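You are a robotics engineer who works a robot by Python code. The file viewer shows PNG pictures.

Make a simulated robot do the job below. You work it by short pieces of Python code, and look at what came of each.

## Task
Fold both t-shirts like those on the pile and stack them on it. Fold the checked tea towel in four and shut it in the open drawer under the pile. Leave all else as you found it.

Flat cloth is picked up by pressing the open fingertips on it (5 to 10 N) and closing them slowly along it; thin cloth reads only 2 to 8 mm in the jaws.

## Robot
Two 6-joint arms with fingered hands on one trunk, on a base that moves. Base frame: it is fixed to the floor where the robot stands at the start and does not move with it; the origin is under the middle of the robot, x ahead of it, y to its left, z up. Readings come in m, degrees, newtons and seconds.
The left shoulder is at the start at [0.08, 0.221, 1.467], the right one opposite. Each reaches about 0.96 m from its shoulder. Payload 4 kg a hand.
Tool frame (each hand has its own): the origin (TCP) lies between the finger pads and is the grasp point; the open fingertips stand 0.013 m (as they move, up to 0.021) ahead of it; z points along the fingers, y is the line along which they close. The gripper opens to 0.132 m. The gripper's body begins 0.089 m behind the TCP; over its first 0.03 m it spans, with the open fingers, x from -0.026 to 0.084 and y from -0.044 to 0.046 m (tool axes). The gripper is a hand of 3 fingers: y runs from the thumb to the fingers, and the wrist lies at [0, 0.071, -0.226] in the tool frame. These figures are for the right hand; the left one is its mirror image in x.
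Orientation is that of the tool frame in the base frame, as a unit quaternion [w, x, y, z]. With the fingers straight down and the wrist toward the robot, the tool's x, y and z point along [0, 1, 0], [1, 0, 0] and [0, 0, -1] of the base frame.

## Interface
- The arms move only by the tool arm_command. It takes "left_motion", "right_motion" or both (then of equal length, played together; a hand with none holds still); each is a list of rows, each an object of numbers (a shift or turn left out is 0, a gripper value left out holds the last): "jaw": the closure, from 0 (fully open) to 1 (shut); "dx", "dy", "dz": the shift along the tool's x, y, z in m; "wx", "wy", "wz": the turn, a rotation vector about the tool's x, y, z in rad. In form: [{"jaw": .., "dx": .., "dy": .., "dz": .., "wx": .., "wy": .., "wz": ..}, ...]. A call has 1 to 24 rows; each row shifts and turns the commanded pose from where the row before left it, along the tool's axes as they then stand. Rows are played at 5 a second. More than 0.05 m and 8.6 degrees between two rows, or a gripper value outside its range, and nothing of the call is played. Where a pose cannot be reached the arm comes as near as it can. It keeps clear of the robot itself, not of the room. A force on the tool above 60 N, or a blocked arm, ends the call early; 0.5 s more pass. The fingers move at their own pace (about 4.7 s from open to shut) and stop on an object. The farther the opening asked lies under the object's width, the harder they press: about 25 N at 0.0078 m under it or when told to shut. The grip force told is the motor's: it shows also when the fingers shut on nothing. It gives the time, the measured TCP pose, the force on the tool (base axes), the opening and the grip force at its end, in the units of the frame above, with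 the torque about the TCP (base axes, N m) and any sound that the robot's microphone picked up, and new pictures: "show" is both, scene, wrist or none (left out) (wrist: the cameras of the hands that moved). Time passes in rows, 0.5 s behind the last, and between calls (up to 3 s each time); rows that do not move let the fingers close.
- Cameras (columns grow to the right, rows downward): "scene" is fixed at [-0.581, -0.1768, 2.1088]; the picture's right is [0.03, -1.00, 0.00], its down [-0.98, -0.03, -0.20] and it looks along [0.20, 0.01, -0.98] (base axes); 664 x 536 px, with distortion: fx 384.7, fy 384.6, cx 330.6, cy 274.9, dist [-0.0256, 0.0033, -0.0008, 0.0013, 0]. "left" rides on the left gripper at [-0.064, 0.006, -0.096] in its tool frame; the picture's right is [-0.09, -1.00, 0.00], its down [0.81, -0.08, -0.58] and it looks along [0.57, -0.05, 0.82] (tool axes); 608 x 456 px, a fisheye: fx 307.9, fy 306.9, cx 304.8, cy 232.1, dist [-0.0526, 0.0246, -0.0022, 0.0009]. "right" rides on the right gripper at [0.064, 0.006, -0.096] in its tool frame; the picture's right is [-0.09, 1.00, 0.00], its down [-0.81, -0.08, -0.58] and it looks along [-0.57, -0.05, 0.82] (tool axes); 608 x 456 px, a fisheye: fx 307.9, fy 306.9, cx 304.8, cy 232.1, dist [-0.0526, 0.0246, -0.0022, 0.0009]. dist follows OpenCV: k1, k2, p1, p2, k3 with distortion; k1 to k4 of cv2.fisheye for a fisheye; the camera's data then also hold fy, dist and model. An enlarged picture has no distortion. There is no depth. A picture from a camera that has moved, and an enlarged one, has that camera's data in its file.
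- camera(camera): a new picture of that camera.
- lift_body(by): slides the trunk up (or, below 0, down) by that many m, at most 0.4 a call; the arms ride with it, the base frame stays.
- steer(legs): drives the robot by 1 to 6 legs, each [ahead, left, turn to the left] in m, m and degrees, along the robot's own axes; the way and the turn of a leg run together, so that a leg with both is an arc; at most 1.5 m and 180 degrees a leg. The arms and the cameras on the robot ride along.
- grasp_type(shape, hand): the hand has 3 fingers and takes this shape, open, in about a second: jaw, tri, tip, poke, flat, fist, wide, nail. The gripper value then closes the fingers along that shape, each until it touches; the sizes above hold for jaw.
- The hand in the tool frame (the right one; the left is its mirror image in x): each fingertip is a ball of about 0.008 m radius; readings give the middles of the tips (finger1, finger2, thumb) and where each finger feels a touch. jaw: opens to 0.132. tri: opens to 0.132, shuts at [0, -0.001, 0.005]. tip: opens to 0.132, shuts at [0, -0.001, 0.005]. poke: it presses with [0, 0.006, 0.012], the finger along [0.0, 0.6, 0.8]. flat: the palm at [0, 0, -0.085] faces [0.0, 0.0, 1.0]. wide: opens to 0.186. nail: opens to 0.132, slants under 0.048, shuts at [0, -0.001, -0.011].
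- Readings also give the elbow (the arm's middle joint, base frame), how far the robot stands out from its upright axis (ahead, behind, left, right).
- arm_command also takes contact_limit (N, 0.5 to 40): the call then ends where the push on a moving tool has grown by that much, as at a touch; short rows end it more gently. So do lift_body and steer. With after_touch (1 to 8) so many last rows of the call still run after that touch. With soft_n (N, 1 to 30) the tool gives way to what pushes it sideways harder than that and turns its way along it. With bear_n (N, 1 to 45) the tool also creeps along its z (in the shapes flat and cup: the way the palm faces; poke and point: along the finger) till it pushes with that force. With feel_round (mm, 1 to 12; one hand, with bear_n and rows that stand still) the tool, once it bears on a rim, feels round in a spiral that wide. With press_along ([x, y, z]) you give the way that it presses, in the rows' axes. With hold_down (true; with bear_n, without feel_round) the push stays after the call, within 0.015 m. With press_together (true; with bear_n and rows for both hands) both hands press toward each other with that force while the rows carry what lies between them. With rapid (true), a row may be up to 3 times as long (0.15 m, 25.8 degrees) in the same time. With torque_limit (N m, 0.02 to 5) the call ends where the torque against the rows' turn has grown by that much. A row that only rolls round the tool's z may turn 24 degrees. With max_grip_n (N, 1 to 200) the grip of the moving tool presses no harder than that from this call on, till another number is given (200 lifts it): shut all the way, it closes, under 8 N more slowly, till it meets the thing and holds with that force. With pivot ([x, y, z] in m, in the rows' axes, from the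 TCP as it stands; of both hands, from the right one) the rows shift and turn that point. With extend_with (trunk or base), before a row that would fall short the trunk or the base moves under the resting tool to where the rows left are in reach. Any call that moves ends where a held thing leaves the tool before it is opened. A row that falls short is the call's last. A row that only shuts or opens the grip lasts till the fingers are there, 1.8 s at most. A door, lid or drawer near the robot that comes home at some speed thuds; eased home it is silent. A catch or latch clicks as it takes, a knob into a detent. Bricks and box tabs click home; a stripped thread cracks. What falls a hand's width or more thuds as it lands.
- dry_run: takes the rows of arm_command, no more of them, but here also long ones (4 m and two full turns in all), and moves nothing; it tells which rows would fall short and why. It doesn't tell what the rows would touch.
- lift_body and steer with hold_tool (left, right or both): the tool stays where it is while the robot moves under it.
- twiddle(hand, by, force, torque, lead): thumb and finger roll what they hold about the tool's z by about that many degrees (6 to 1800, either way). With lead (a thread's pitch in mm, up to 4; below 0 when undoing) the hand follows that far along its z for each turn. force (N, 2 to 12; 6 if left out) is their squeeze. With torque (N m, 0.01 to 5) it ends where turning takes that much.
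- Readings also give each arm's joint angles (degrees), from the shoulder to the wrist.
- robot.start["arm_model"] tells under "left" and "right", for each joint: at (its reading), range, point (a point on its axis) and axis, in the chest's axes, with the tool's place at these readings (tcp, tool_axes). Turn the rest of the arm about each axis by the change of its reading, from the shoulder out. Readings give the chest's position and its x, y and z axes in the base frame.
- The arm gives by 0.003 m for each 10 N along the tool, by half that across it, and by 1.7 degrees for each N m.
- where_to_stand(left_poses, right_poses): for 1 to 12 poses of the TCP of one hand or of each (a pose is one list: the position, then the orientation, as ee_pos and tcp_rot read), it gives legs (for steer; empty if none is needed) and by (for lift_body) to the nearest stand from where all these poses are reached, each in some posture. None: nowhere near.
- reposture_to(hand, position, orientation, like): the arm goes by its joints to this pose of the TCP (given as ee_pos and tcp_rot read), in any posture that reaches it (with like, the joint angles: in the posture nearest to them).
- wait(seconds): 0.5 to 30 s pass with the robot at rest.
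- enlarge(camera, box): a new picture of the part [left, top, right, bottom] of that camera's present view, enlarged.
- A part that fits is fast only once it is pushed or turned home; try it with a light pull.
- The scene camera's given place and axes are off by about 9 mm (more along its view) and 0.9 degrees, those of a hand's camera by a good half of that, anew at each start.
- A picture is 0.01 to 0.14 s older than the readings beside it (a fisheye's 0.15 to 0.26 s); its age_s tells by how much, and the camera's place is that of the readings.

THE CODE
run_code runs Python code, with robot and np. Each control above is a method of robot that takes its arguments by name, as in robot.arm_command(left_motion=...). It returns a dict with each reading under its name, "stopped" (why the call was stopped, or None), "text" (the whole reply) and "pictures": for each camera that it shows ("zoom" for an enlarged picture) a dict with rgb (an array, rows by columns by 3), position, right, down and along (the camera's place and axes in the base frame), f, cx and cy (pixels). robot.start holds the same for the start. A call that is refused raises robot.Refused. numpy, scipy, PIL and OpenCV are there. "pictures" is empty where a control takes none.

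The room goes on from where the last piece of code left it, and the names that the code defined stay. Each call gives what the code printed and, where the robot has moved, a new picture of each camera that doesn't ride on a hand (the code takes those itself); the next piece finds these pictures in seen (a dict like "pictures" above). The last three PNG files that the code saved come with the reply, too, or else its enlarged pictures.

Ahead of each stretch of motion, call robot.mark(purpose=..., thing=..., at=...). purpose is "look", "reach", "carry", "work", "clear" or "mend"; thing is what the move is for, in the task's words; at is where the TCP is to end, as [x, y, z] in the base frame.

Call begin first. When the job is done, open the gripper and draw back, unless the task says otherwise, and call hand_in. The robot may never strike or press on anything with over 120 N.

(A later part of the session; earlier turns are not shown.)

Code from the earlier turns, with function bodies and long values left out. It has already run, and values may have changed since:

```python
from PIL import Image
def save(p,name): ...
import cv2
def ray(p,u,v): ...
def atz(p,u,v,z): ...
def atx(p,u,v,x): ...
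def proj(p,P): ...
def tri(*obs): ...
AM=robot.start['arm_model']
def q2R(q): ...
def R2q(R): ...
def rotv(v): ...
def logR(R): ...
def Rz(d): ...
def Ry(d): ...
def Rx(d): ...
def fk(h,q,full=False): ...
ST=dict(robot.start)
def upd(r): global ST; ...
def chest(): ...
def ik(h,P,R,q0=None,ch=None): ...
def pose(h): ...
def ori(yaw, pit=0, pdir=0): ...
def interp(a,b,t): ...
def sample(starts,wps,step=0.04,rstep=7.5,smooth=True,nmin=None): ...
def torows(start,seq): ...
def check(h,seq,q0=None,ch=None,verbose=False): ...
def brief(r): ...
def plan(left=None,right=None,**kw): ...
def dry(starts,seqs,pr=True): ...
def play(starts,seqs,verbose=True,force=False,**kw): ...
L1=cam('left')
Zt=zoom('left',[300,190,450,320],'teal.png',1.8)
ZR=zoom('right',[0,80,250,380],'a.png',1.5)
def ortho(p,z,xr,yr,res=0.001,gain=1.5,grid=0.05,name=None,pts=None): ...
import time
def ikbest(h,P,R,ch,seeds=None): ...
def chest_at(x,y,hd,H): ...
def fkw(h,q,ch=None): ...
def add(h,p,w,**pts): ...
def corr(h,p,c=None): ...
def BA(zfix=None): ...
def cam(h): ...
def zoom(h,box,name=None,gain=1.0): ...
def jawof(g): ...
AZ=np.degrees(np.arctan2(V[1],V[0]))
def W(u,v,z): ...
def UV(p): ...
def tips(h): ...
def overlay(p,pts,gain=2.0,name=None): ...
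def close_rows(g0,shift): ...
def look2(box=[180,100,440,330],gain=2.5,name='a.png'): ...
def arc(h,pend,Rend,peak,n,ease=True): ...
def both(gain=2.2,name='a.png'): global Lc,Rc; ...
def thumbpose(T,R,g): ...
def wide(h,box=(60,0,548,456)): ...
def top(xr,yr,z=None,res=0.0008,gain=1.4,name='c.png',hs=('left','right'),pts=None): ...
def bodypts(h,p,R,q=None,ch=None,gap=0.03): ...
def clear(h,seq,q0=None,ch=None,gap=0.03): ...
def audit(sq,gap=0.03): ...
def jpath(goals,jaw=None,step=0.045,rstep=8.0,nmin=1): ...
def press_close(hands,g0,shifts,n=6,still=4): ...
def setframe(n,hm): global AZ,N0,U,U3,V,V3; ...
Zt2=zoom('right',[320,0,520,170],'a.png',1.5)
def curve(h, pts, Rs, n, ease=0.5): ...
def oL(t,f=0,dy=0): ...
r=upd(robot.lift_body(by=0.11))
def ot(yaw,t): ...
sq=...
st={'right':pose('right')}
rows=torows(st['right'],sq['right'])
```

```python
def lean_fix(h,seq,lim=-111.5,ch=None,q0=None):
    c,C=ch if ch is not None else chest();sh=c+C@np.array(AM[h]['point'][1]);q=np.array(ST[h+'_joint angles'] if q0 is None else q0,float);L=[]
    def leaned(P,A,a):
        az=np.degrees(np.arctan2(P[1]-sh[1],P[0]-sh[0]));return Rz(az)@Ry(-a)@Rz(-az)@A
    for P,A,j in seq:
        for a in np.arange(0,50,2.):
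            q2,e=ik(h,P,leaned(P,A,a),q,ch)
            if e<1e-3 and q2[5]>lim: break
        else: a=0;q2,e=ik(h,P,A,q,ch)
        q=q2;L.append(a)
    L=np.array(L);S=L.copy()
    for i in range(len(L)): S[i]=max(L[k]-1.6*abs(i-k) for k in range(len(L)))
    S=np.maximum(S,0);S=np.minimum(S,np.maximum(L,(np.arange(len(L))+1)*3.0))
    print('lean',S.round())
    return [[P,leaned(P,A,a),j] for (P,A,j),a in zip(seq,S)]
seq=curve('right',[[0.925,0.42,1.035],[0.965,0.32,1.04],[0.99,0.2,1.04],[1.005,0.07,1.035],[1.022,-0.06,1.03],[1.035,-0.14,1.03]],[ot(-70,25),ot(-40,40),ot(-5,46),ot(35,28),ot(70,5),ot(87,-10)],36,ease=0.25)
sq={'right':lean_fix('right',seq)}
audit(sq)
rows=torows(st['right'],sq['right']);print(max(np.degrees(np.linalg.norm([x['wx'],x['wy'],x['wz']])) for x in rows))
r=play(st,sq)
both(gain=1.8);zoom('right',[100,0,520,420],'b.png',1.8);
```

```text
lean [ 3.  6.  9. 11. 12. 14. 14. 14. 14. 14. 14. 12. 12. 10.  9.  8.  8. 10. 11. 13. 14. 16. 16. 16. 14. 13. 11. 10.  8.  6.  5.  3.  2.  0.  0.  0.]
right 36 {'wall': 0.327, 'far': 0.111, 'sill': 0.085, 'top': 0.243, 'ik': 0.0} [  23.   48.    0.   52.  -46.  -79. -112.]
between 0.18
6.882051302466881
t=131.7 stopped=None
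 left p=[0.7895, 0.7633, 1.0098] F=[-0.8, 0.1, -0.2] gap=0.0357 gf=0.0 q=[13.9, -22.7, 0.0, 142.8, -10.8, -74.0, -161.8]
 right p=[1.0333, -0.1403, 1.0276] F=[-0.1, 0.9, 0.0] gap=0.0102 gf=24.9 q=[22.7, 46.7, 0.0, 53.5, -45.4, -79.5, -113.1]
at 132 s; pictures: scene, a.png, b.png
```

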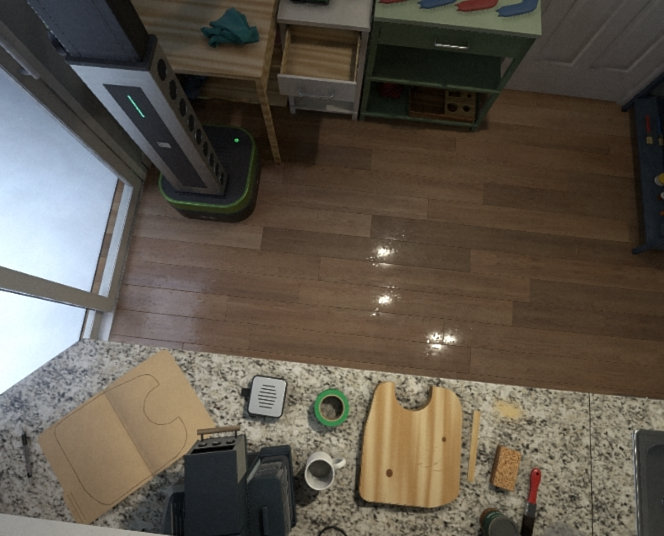

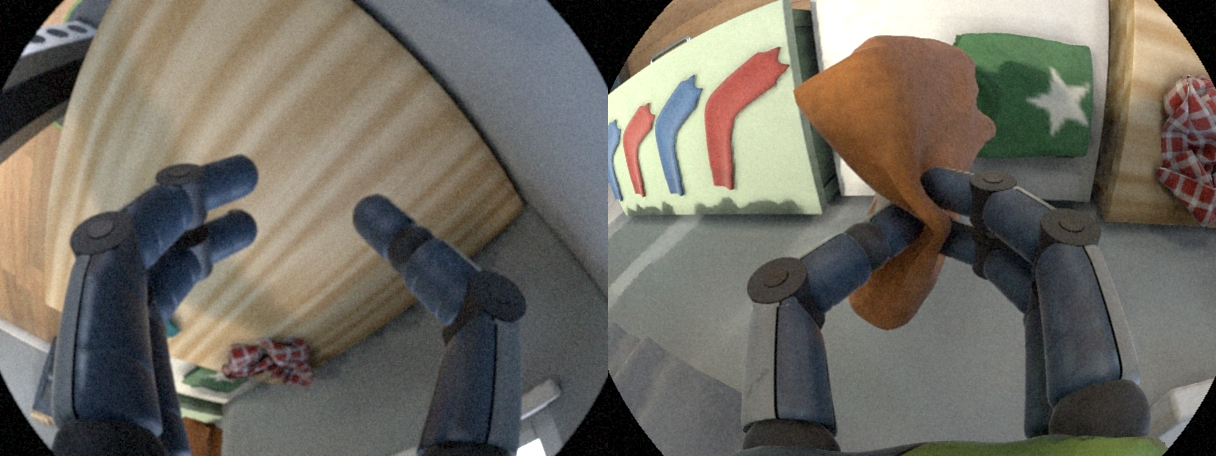

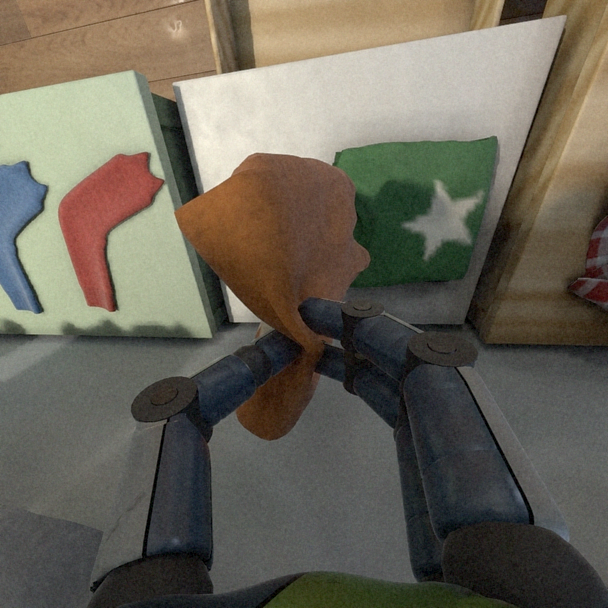

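```python
print([atz(Rc,388,130,z) for z in(0.86,0.875)],[atz(Rc,368,85,z) for z in(0.86,0.875)],[atz(Rc,290,37,z) for z in(0.87,0.90)])
for n,uv in dict(foldN=(483,46),foldF=(479,155),shN=(350,35),star=(420,100)).items(): print(n,atz(Rc,*uv,0.735))
r=upd(robot.lift_body(by=-0.10));brief(r)
both(gain=1.8)
```

```text
[array([ 1.0473, -0.0972,  0.86  ]), array([ 1.0428, -0.0982,  0.875 ])] [array([ 1.0048, -0.1116,  0.86  ]), array([ 1.0028, -0.1118,  0.875 ])] [array([ 0.9544, -0.1696,  0.87  ]), array([ 0.956 , -0.1634,  0.9   ])]
foldN [0.9663 0.0462 0.735 ]
foldF [1.1202 0.0433 0.735 ]
shN [ 0.9543 -0.1243  0.735 ]
star [ 1.0436 -0.0441  0.735 ]
t=135.8 stopped=None
 left p=[0.7885, 0.7632, 0.91] F=[-0.7, 0.0, 0.3] gap=0.0357 gf=0.0 q=[13.9, -22.8, 0.0, 143.0, -10.8, -74.0, -161.8]
 right p=[1.0334, -0.1397, 0.9285] F=[0.0, 0.0, 0.0] gap=0.0102 gf=25.2 q=[22.7, 46.7, 0.0, 53.6, -45.4, -79.6, -113.1]
at 136 s; pictures: scene, a.png
```

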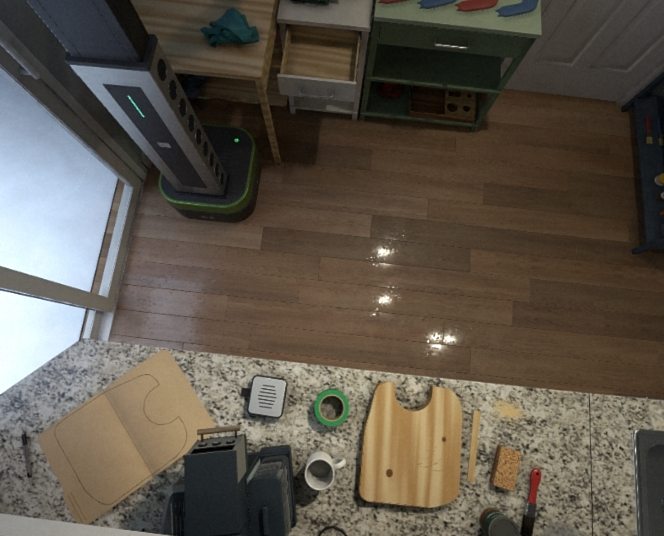

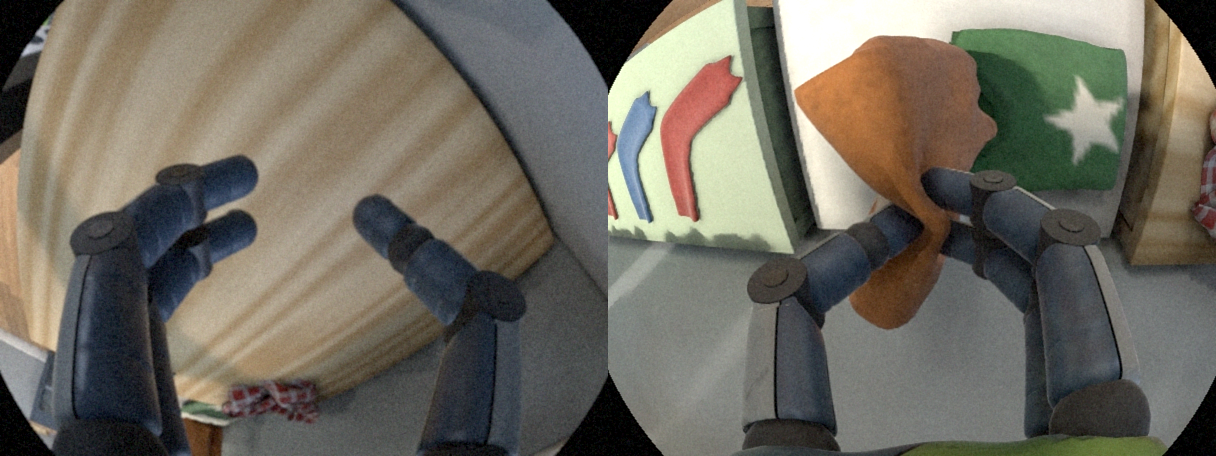

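```python
sq={'right':curve('right',[[1.036,-0.157,0.925],[1.036,-0.158,0.912]],[ot(87,-22),ot(87,-28)],6)}
st={'right':pose('right')};audit(sq);r=play(st,sq)
both(gain=1.8);zb=zoom('right',[150,0,560,330],'b.png',1.8);
```

```text
right 6 {'wall': 0.677, 'far': 0.109, 'sill': 0.059, 'top': 0.267, 'ik': 0.0} [  19.   44.    0.   48.  -66.  -73. -100.]
between 0.462
t=137.6 stopped=None
 left p=[0.7888, 0.7633, 0.9095] F=[-0.8, -0.2, 0.2] gap=0.0357 gf=0.1 q=[13.9, -22.8, 0.0, 142.9, -10.8, -74.0, -161.7]
 right p=[1.0358, -0.1581, 0.9112] F=[-0.1, 0.6, 0.5] gap=0.0099 gf=25.0 q=[19.0, 43.7, 0.0, 48.9, -66.1, -72.8, -100.3]
at 138 s; pictures: scene, a.png, b.png
```

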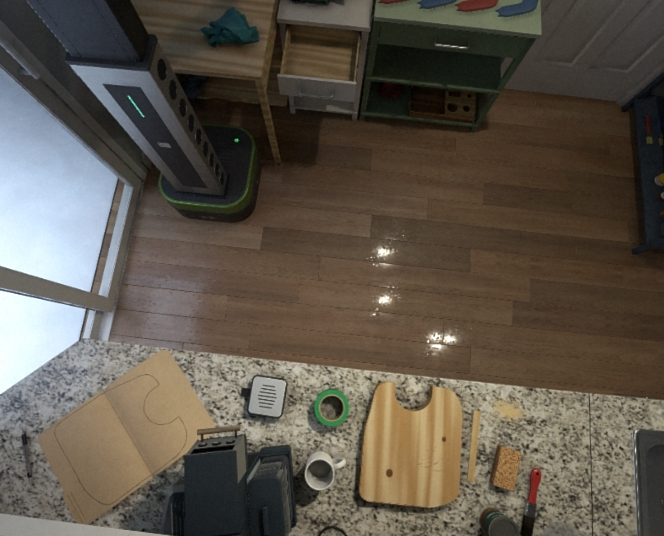

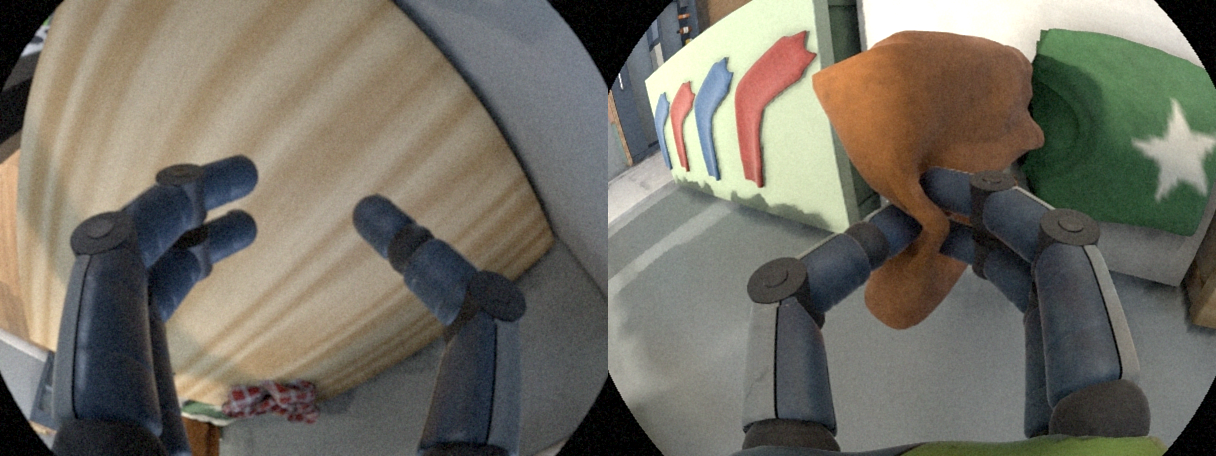

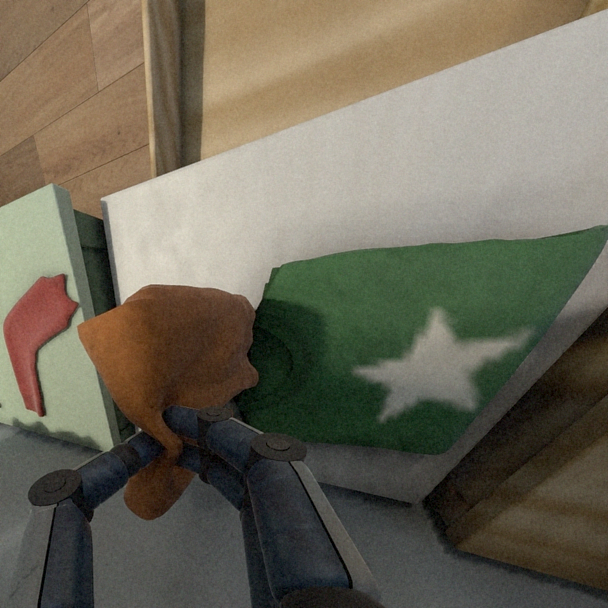

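```python
sq={'right':curve('right',[[1.036,-0.148,0.897],[1.038,-0.092,0.888],[1.041,-0.038,0.855],[1.043,-0.006,0.812]],[ot(87,-28),ot(87,-32),ot(87,-33),ot(87,-30)],14)}
st={'right':pose('right')};audit(sq);r=play(st,sq)
both(gain=1.8);zb=zoom('right',[100,0,560,400],'b.png',1.8);
```

```text
right 14 {'wall': 0.605, 'far': 0.11, 'sill': 0.06, 'top': 0.136, 'ik': 0.0} [  5.  40.   0.  38. -71. -81. -80.]
between 0.391
t=142.3 stopped=None
 left p=[0.7887, 0.7637, 0.9093] F=[-0.8, -0.2, 0.1] gap=0.0357 gf=0.1 q=[13.9, -22.8, 0.0, 142.9, -10.8, -74.0, -161.7]
 right p=[1.0431, -0.0066, 0.8117] F=[0.0, 0.0, 0.7] gap=0.0096 gf=25.7 q=[4.7, 39.7, 0.0, 38.2, -71.2, -81.0, -80.4]
at 143 s; pictures: scene, a.png, b.png
```

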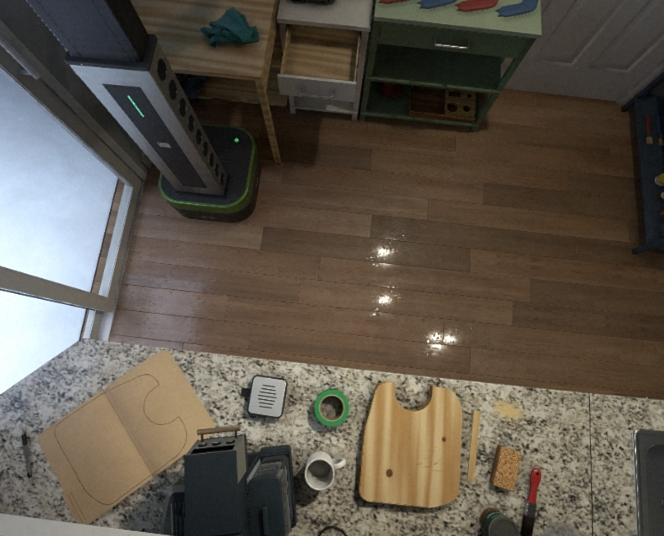

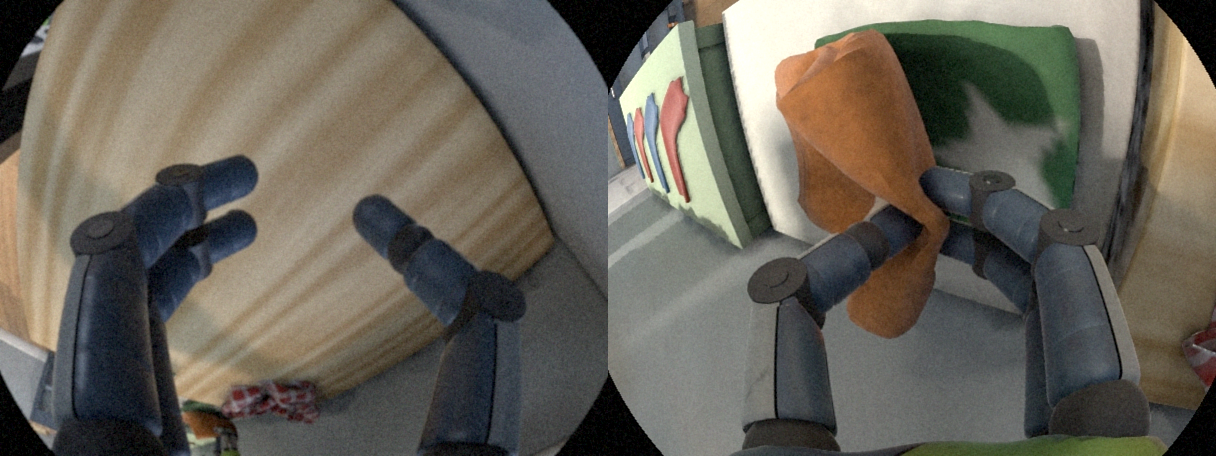

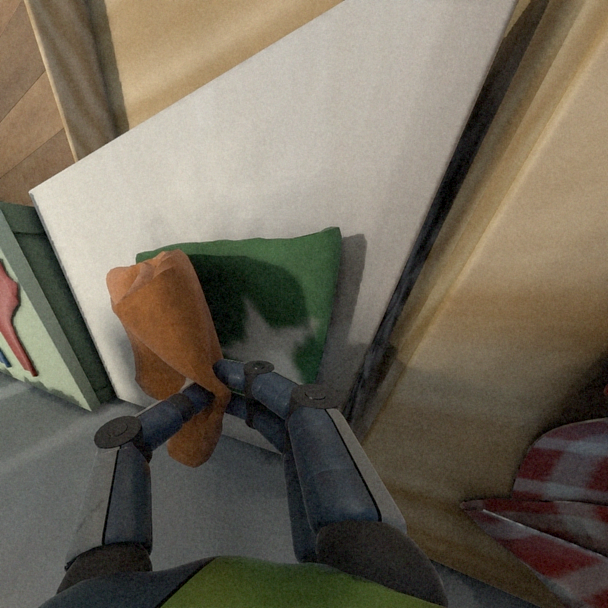

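```python
sq={'right':curve('right',[[1.044,0.006,0.785],[1.044,0.012,0.764]],[ot(87,-27),ot(87,-24)],6)}
st={'right':pose('right')};r=play(st,sq)
zoom('right',[100,0,560,400],'a.png',1.8);
st,sq=plan(right=[([1.044,0.022,0.768],ot(87,-16),jawof(0.03)),([1.045,0.04,0.782],ot(87,-8)),([1.046,0.062,0.792],ot(87,-4))],step=0.008,nmin=[5,3,3],smooth=False)
r=play(st,sq)
robot.mark(purpose='clear',thing='orange t-shirt on the pile',at=[0.95,0.06,0.95])
st,sq=plan(right=[([1.04,0.06,0.84],ot(87,0)),([0.97,0.0,0.96],ori(105,8,0))],step=0.035)
audit(sq);r=play(st,sq)
both(gain=1.8)
```

```text
t=147.8 stopped=None
 left p=[0.7888, 0.7638, 0.9092] F=[-0.7, 0.0, 0.1] gap=0.0357 gf=0.2 q=[13.9, -22.8, 0.0, 142.9, -10.8, -74.0, -161.7]
 right p=[1.0443, 0.0119, 0.764] F=[0.4, 0.3, 1.3] gap=0.0096 gf=25.0 q=[4.5, 44.7, 0.0, 23.1, -67.6, -75.7, -71.5]
t=150.7 stopped=None
 left p=[0.7887, 0.7638, 0.9093] F=[-0.8, -0.2, 0.2] gap=0.0357 gf=0.0 q=[13.9, -22.8, 0.0, 142.9, -10.8, -74.0, -161.7]
 right p=[1.0457, 0.062, 0.7921] F=[0.1, 0.1, 0.3] gap=0.0304 gf=0.1 q=[6.5, 36.8, 0.0, 50.4, -43.9, -82.5, -93.2]
right 7 {'wall': 0.615, 'far': 0.117, 'sill': 0.067, 'top': 0.085, 'ik': 0.0} [  18.   24.    0.  100.  -28.  -91. -133.]
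between 0.396
t=152.7 stopped=None
 left p=[0.789, 0.7636, 0.9092] F=[-0.8, 0.0, 0.2] gap=0.0357 gf=0.0 q=[13.9, -22.7, 0.0, 142.8, -10.8, -74.0, -161.7]
 right p=[0.9708, -0.0005, 0.9601] F=[-0.2, -0.3, -0.2] gap=0.0304 gf=0.0 q=[18.4, 24.6, 0.0, 99.7, -28.3, -90.9, -133.5]
at 153 s; pictures: scene, a.png
```

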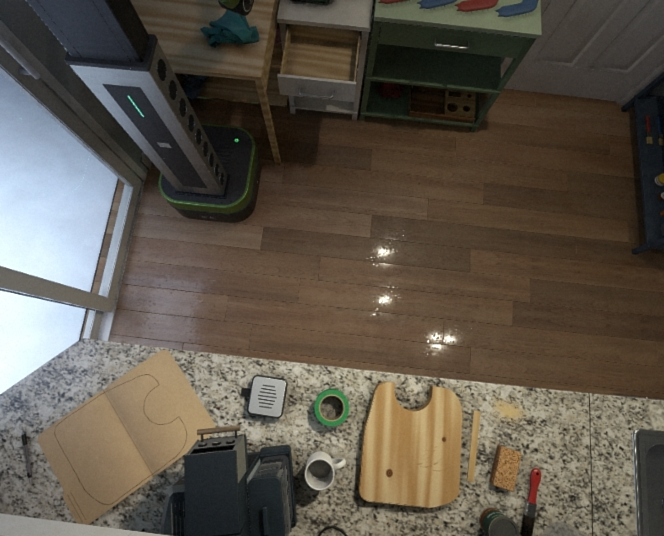

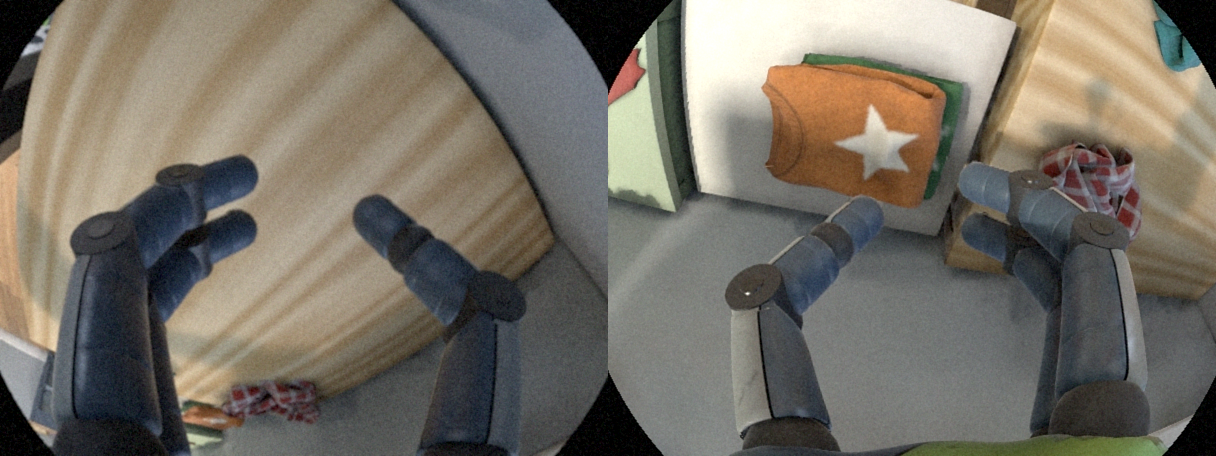

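```python
zp=zoom('right',[140,30,380,230],'a.png',1.3)
ortho(zp,0.752,(0.9,1.18),(-0.22,0.1),res=0.0005,gain=1.4,name='b.png');
```

```text
at 153 s; pictures: a.png, b.png
```

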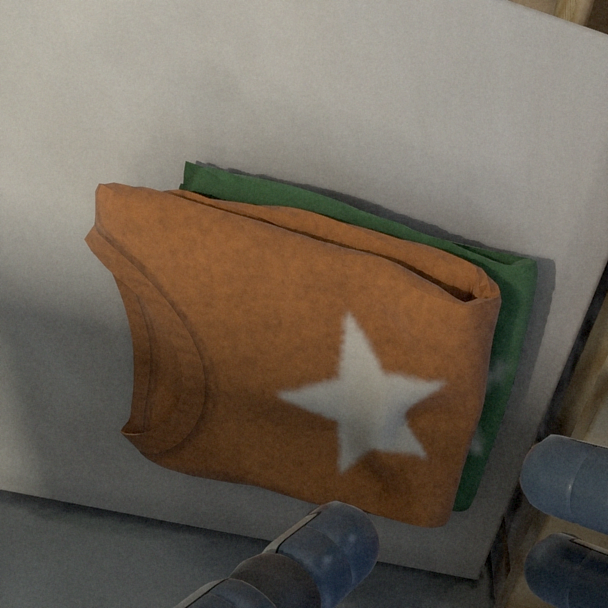

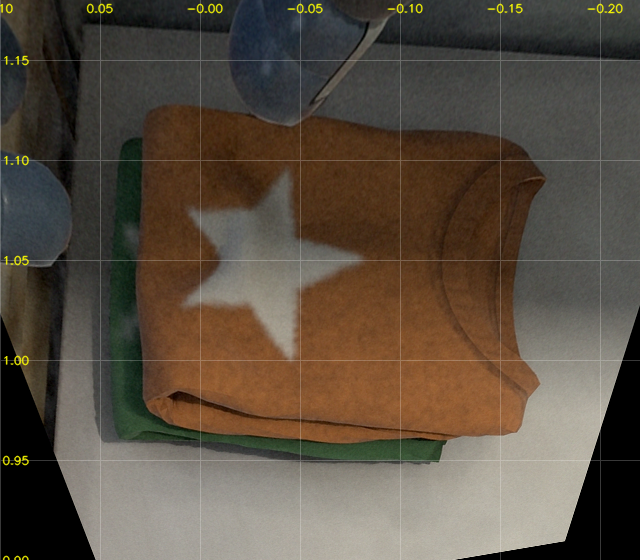

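```python
robot.mark(purpose='reach',thing='teal t-shirt',at=[0.80,0.25,0.95])
st,sq=plan(left=[([0.83,0.47,0.96],ori(-165,8,-40))],right=[([0.86,0.14,0.97],ori(150,5,0))],step=0.04)
audit(sq);r=play(st,sq)
both(gain=1.6)
```

```text
left 8 {'wall': 0.082, 'far': 0.348, 'sill': 0.298, 'top': 0.133, 'ik': 0.0} [ -38.    3.    0.  130.  -33.  -99. -136.]
right 8 {'wall': 0.594, 'far': 0.219, 'sill': 0.169, 'top': 0.137, 'ik': 0.0} [  10.    3.    0.  132.   -9.  -91. -167.]
between 0.185
t=155.6 stopped=None
 left p=[0.8298, 0.471, 0.9595] F=[-0.7, -0.2, 0.1] gap=0.0357 gf=0.2 q=[-38.5, 2.3, 0.0, 130.4, -33.6, -98.5, -135.7]
 right p=[0.8599, 0.1401, 0.9703] F=[-0.2, -0.6, -0.4] gap=0.0304 gf=0.0 q=[10.2, 2.9, 0.0, 132.4, -9.4, -91.5, -166.7]
at 156 s; pictures: scene, a.png
```

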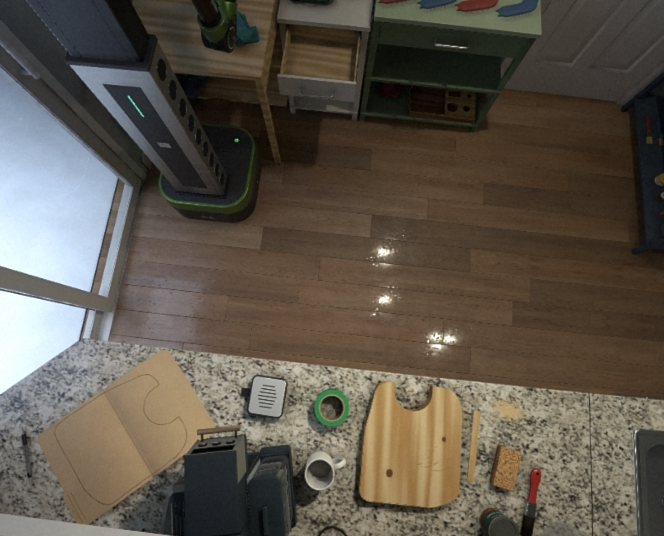

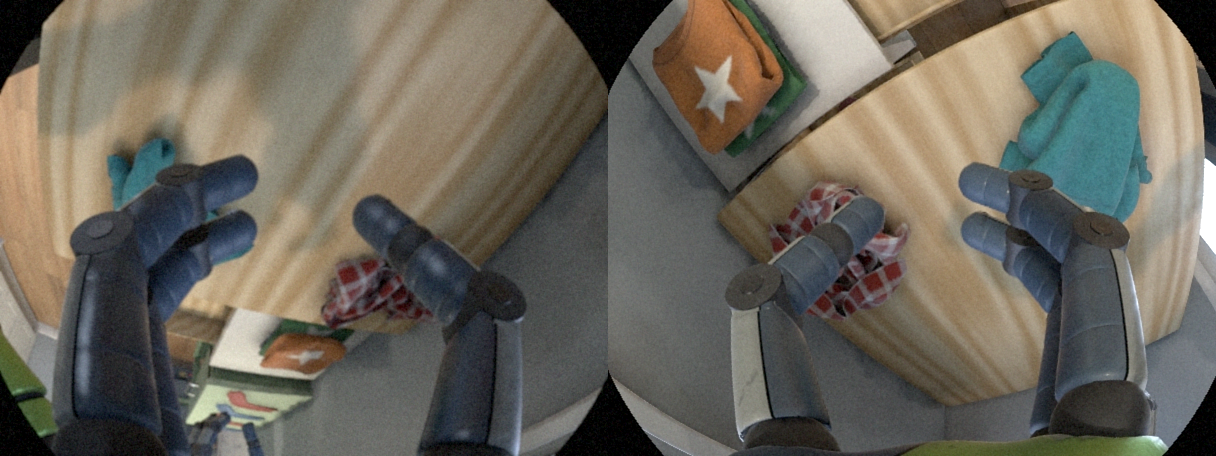

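```python
st,sq=plan(left=[([0.76,0.33,0.93],ori(-168,12,-80))],step=0.03)
audit(sq);r=play(st,sq)
both(gain=1.6)
Zt3=zoom('right',[380,20,560,230],'b.png',1.6)
```

```text
left 6 {'wall': 0.181, 'far': 0.358, 'sill': 0.308, 'top': 0.137, 'ik': 0.0} [ -56.    7.    0.  119.  -34. -100. -118.]
between 0.068
t=157.4 stopped=None
 left p=[0.7595, 0.3301, 0.93] F=[-0.5, -0.3, 0.5] gap=0.0357 gf=0.1 q=[-56.6, 7.4, 0.0, 119.0, -34.6, -100.0, -117.8]
 right p=[0.8599, 0.1397, 0.9702] F=[0.1, -0.8, -0.2] gap=0.0304 gf=0.0 q=[10.2, 2.9, 0.0, 132.4, -9.4, -91.5, -166.7]
at 157 s; pictures: scene, a.png, b.png
```

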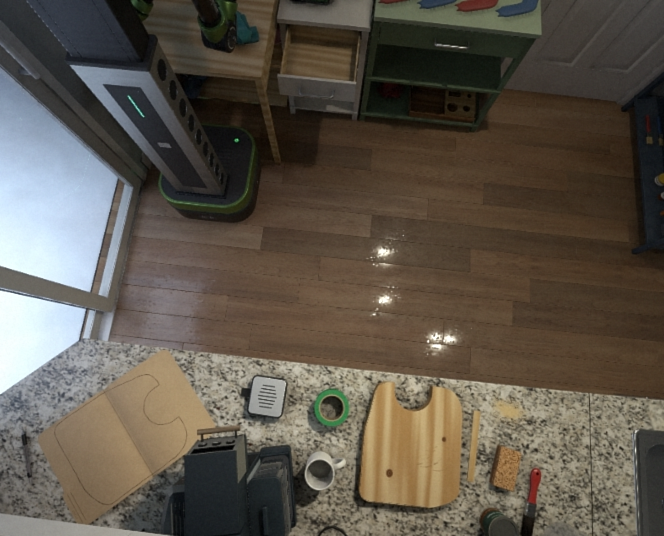

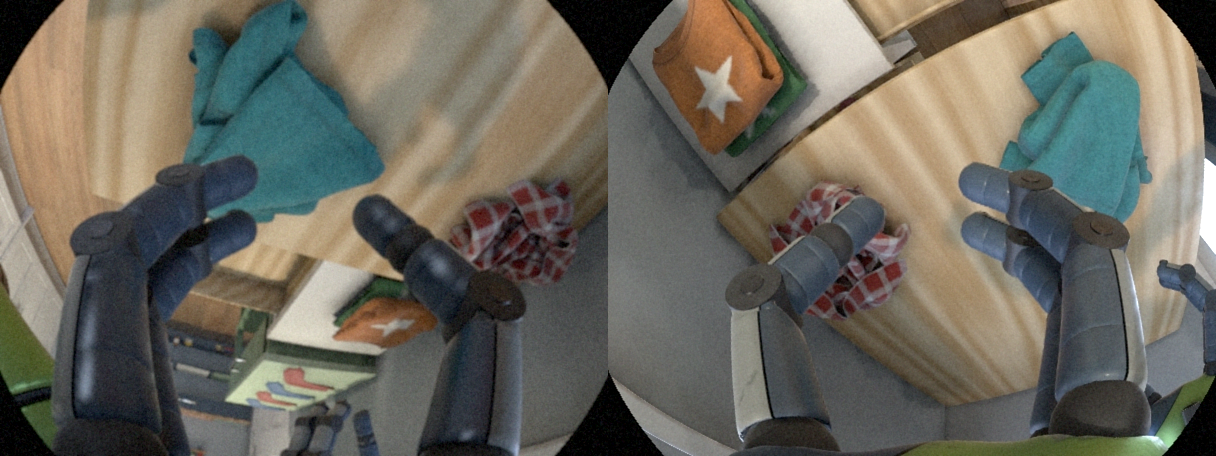

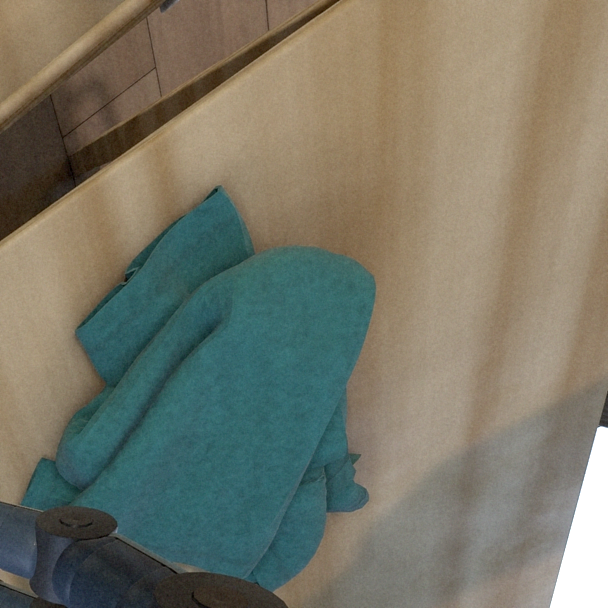

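```python
def zavg(h,box,name=None,n=6,lo=1,hi=99.5,clahe=2.0):
    ps=[zoom(h,box) for i in range(n)];a=np.mean([np.asarray(p['rgb']).astype(float) for p in ps],0)
    p=dict(ps[0]);p['rgb']=a
    if name:
        g=np.clip(a/np.percentile(a,hi),0,1)**0.8
        im=(g*255).astype('uint8')
        if clahe:
            lab=cv2.cvtColor(im,cv2.COLOR_RGB2LAB);lab[...,0]=cv2.createCLAHE(clahe,(4,4)).apply(lab[...,0]);im=cv2.cvtColor(lab,cv2.COLOR_LAB2RGB)
        Image.fromarray(im).save(name)
    return p
t0=time.time()
Zt4=zavg('left',[180,0,400,225],'a.png')
Zt5=zavg('left',[185,0,315,130],'b.png')
Zt6=zavg('left',[265,40,395,200],'c.png')
print(time.time()-t0)
```

```text
10.588500738143921
at 157 s; pictures: a.png, b.png, c.png
```

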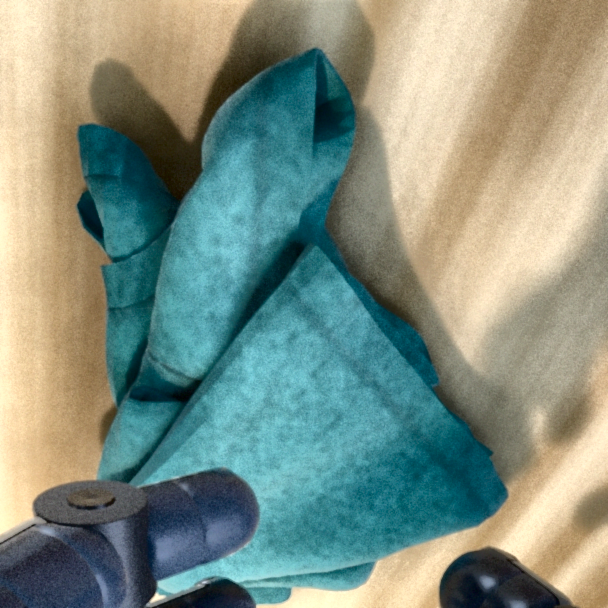

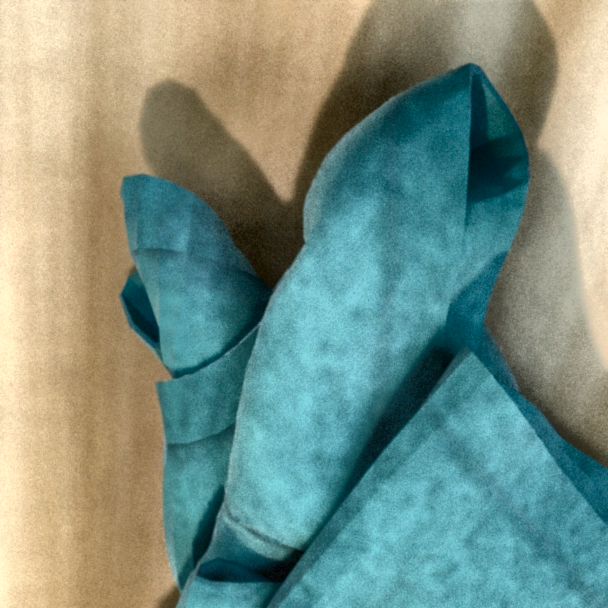

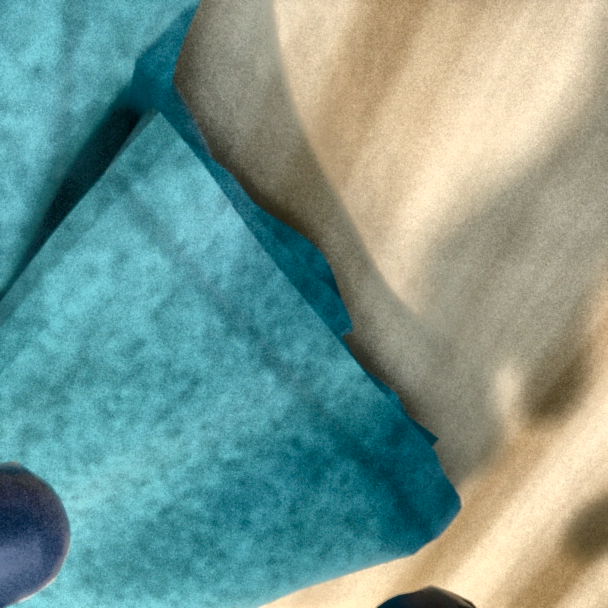

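```python
Ztc=corr('left',Zt)
for n,obs in dict(corner=[(Zt4,315,243),(Ztc,147,303),(Zt2,279,524)],cuff=[(Zt4,317,48),(Ztc,60,322),(Zt2,297,560)],apex=[(Zt4,507,497),(Ztc,290,115),(Zt2,17,435)],
   c2=[(Zt2,62,315),(Zt3,42,458)],edgeR1=[(Zt2,126,86),(Zt3,77,330),(Ztc,484,281)],edgeR2=[(Zt3,219,186),(Ztc,527,422)],seam=[(Zt4,172,375),(Ztc,268,375)]).items():
    print(n,*tri(*obs))
for uv in [(200,375),(250,315),(290,275),(380,320),(430,385)]: print(uv,[atz(Zt4,*uv,z) for z in(0.79,0.81)])
```

```text
corner [0.7357 0.3508 0.802 ] [0.0002, 0.0018, 0.0016]
cuff [0.7242 0.3909 0.7878] [0.0008, 0.0005, 0.0006]
apex [0.8534 0.2643 0.7645] [0.0017, 0.0013, 0.0026]
c2 [0.8119 0.2224 0.7629] [0.0001, 0.0001]
edgeR1 [0.7675 0.1639 0.77  ] [0.0015, 0.0002, 0.0017]
edgeR2 [0.6935 0.1455 0.7711] [0.0006, 0.0006]
seam [0.7    0.2955 0.8096] [0.0036, 0.0036]
(200, 375) [array([0.7049, 0.2918, 0.79  ]), array([0.7077, 0.3022, 0.81  ])]
(250, 315) [array([0.7194, 0.3192, 0.79  ]), array([0.721 , 0.3271, 0.81  ])]
(290, 275) [array([0.7301, 0.336 , 0.79  ]), array([0.7307, 0.3424, 0.81  ])]
(380, 320) [array([0.764 , 0.3318, 0.79  ]), array([0.7614, 0.3386, 0.81  ])]
(430, 385) [array([0.7901, 0.3155, 0.79  ]), array([0.7852, 0.3237, 0.81  ])]
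at 157 s; pictures: none, as the robot has not moved
```

```python
c,C=chest();print(c)
cor=np.array([0.7357,0.3508,0.802]);hd=np.array([np.cos(np.radians(-31)),np.sin(np.radians(-31)),0]);inn=np.array([np.cos(np.radians(239)),np.sin(np.radians(239)),0])
for H in(1.347,1.42,1.47,1.52):
    ch=(np.r_[c[:2],H],C)
    print(H,[ (y,t,ik('left',cor+hd*0.016+inn*0.012,ot(y,t),ch=ch)[0].round(),round(ik('left',cor+hd*0.016+inn*0.012,ot(y,t),ch=ch)[1],3)) for y,t in((-125,25),(-125,40),(-135,35))])
for uv in [(340,265),(365,295),(400,340)]: print(uv,atz(Zt4,*uv,0.80))
zs=zavg('scene',[190,0,270,60],'a.png')
```

```text
[0.3989 0.479  1.3464]
1.347 [(-125, 25, array([ -47.,    8.,    0.,   97.,  -15., -109.,  -78.]), 0.0), (-125, 40, array([ -40.,    6.,    0.,   97.,    0., -103.,  -82.]), 0.0), (-135, 35, array([ -42.,    9.,    0.,   95.,   -5., -104.,  -90.]), 0.0)]
1.42 [(-125, 25, array([-47.,   8.,   0.,  86., -14., -97., -75.]), 0.0), (-125, 40, array([-40.,   6.,   0.,  85.,   0., -91., -82.]), 0.0), (-135, 35, array([-42.,   8.,   0.,  84.,  -5., -92., -89.]), 0.0)]
1.47 [(-125, 25, array([-47.,   9.,   0.,  76., -14., -89., -73.]), 0.0), (-125, 40, array([-40.,   7.,   0.,  75.,   0., -82., -82.]), 0.0), (-135, 35, array([-42.,  10.,   0.,  73.,  -5., -83., -89.]), 0.0)]
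1.52 [(-125, 25, array([-47.,  11.,   0.,  64., -15., -80., -71.]), 0.0), (-125, 40, array([-40.,  10.,   0.,  63.,   0., -73., -82.]), 0.0), (-135, 35, array([-42.,  12.,   0.,  61.,  -5., -73., -88.]), 0.0)]
(340, 265) [0.745  0.3469 0.8   ]
(365, 295) [0.7554 0.341  0.8   ]
(400, 340) [0.7715 0.3311 0.8   ]
at 157 s; pictures: a.png
```

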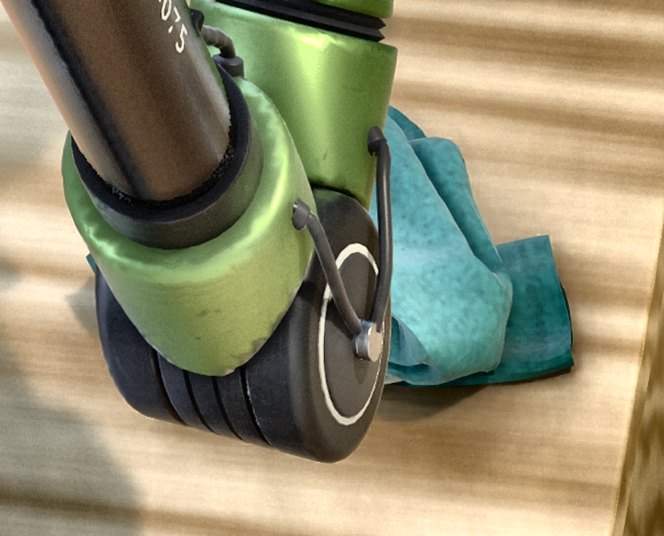

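```python
RG=ot(-125,35);pG=cor+hd*0.016+inn*0.016;pG[2]=0.799
robot.mark(purpose='reach',thing='teal t-shirt, hem corner',at=list(pG))
sq={'left':curve('left',[pG-RG[:,2]*0.07,pG-RG[:,2]*0.03],[RG,RG],9)};st={'left':pose('left')}
audit(sq);r=play(st,sq)
za=zavg('left',[170,70,450,330],'a.png',n=4);print(tips('left'))
```

```text
left 9 {'wall': 0.196, 'far': 0.377, 'sill': 0.327, 'top': 0.055, 'ik': 0.0} [ -40.    7.    0.  101.   -5. -109.  -82.]
between 0.075
Traceback (most recent call last):
  File "code69", line 5, in <module>
    audit(sq);r=play(st,sq)
                ~~~~^^^^^^^
  File "code8", line 17, in play
    r=upd(robot.arm_command(**{h+'_motion':rows[h][i:i+sz] for h in rows},**kw))
          ~~~~~~~~~~~~~~~~~^^^^^^^^^^^^^^^^^^^^^^^^^^^^^^^^^^^^^^^^^^^^^^^^^^^^
Refused: row 5 steps farther than a row can; nothing moved
at 157 s; pictures: scene
```

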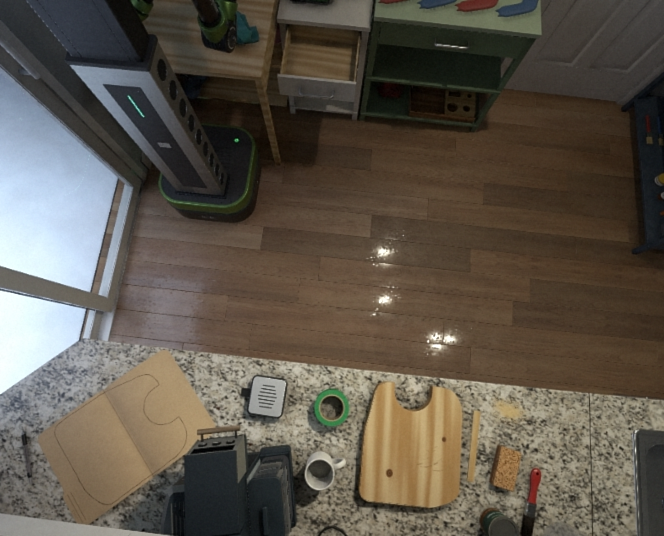

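```python
def flow(left=None,right=None,step=0.04,rstep=8.0,nmin=2,ease=0.4,jaw=None,lean=False):
    wps={h:w for h,w in(('left',left),('right',right)) if w is not None};st={h:pose(h) for h in wps}
    for n in range(nmin,150):
        sq={h:curve(h,[x[0] for x in w],[x[1] for x in w],n,ease) for h,w in wps.items()}
        rows=[x for h in sq for x in torows(st[h],sq[h])]
        if max(np.linalg.norm([x['dx'],x['dy'],x['dz']]) for x in rows)<=step and max(np.degrees(np.linalg.norm([x['wx'],x['wy'],x['wz']])) for x in rows)<=rstep: break
    if lean: sq={h:lean_fix(h,sq[h]) for h in sq}
    if jaw:
        for h in jaw:
            for x in sq[h]: x[2]=jawof(jaw[h])
    return st,sq
st,sq=flow(left=[(pG-RG[:,2]*0.07,RG),(pG-RG[:,2]*0.03,RG)],step=0.025)
r=play(st,sq)
za=zavg('left',[170,70,450,330],'a.png',n=4);print(tips('left'))
```

```text
t=159.8 stopped=None
 left p=[0.751, 0.3431, 0.8233] F=[0.4, -0.4, 0.9] gap=0.0357 gf=0.1 q=[-40.6, 6.7, 0.0, 101.5, -5.1, -108.7, -82.6]
 right p=[0.8598, 0.1398, 0.9702] F=[-0.2, -0.7, 0.2] gap=0.0304 gf=0.0 q=[10.2, 2.9, 0.0, 132.5, -9.4, -91.5, -166.7]
[[0.7272 0.331  0.8347]
 [0.7466 0.316  0.8342]
 [0.7618 0.359  0.8046]]
at 160 s; pictures: scene, a.png
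```

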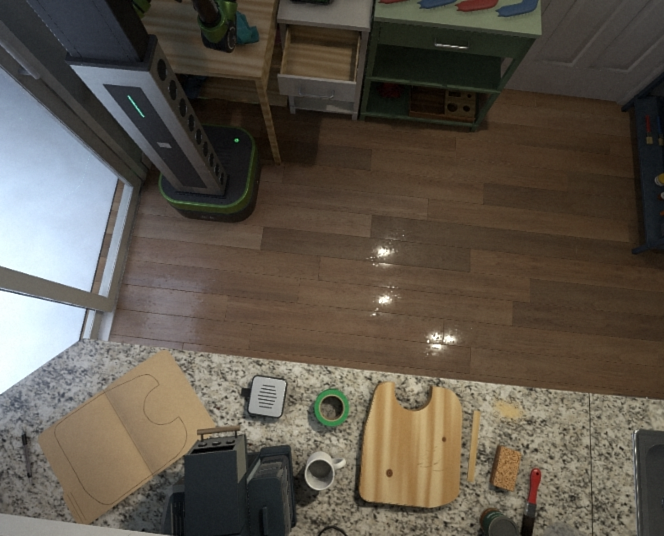

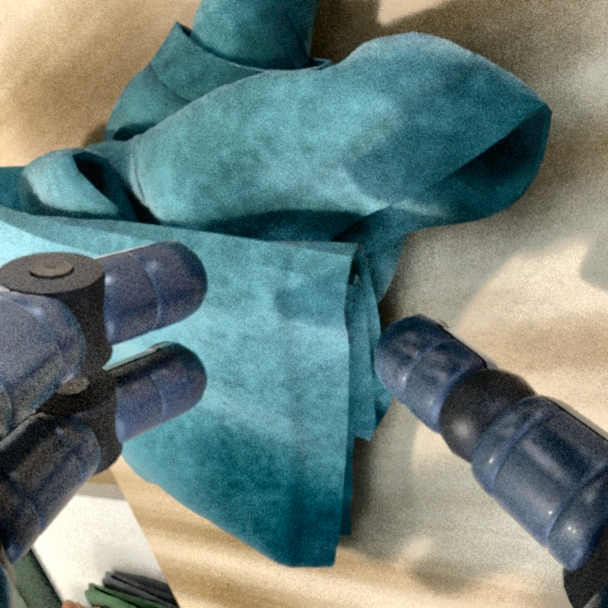

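```python
print(tri((za,370,441),(Zt4,437,386)),tri((za,356,243),(Zt4,315,243)),tri((za,351,535),(Zt4,493,452)))
zb=zavg('left',[300,150,370,290],'b.png',n=6)
```

```text
(array([0.7995, 0.3062, 0.7658]), [0.0005, 0.0005]) (array([0.7347, 0.3489, 0.7954]), [0.0011, 0.0011]) (array([0.8316, 0.2908, 0.7773]), [0.0, 0.0])
at 160 s; pictures: b.png
```

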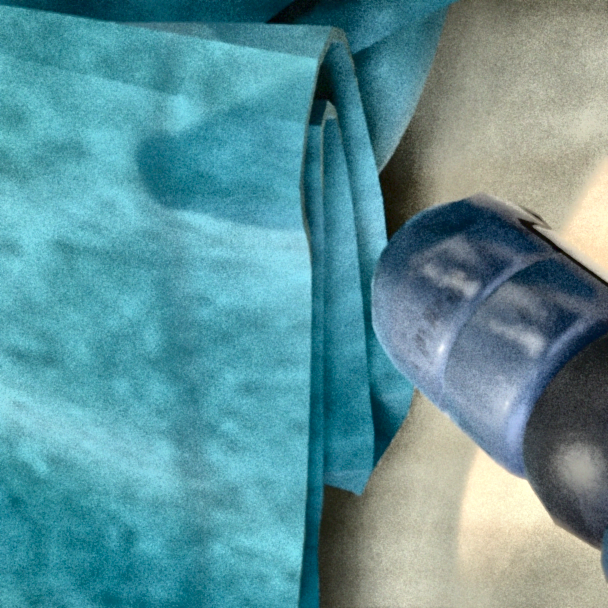

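```python
pG=np.array([0.765,0.332,0.7995])+inn*0.015
st,sq=flow(left=[(pG-RG[:,2]*0.025,RG),(pG,RG)],step=0.008)
r=play(st,sq);print(tips('left'))
zavg('left',[200,100,420,320],'a.png',n=3)
r=upd(robot.arm_command(left_motion=[dict(jaw=jawof(0.024),dy=0.002),dict(jaw=jawof(0.014),dy=0.001),dict(jaw=1.0),dict(jaw=1.0)]));brief(r)
zavg('left',[200,100,420,320],'b.png',n=3);
```

```text
t=161.7 stopped=None
 left p=[0.7576, 0.3189, 0.7997] F=[0.7, -0.5, 1.2] gap=0.0357 gf=0.1 q=[-42.2, 9.4, 0.0, 94.2, -5.0, -104.3, -80.0]
 right p=[0.8599, 0.1399, 0.9702] F=[-0.2, -0.8, -0.3] gap=0.0304 gf=0.1 q=[10.2, 2.9, 0.0, 132.5, -9.4, -91.5, -166.7]
[[0.7339 0.3065 0.8111]
 [0.7535 0.2918 0.8106]
 [0.7683 0.3349 0.781 ]]
t=163.2 stopped=None
 left p=[0.7563, 0.317, 0.8013] F=[0.7, -0.6, 0.7] gap=0.0146 gf=25.0 q=[-42.5, 9.4, 0.0, 94.3, -5.0, -104.6, -79.7]
 right p=[0.86, 0.1399, 0.9702] F=[-0.3, -0.5, -0.1] gap=0.0304 gf=0.1 q=[10.2, 2.9, 0.0, 132.5, -9.4, -91.5, -166.7]
at 163 s; pictures: scene, a.png, b.png
```

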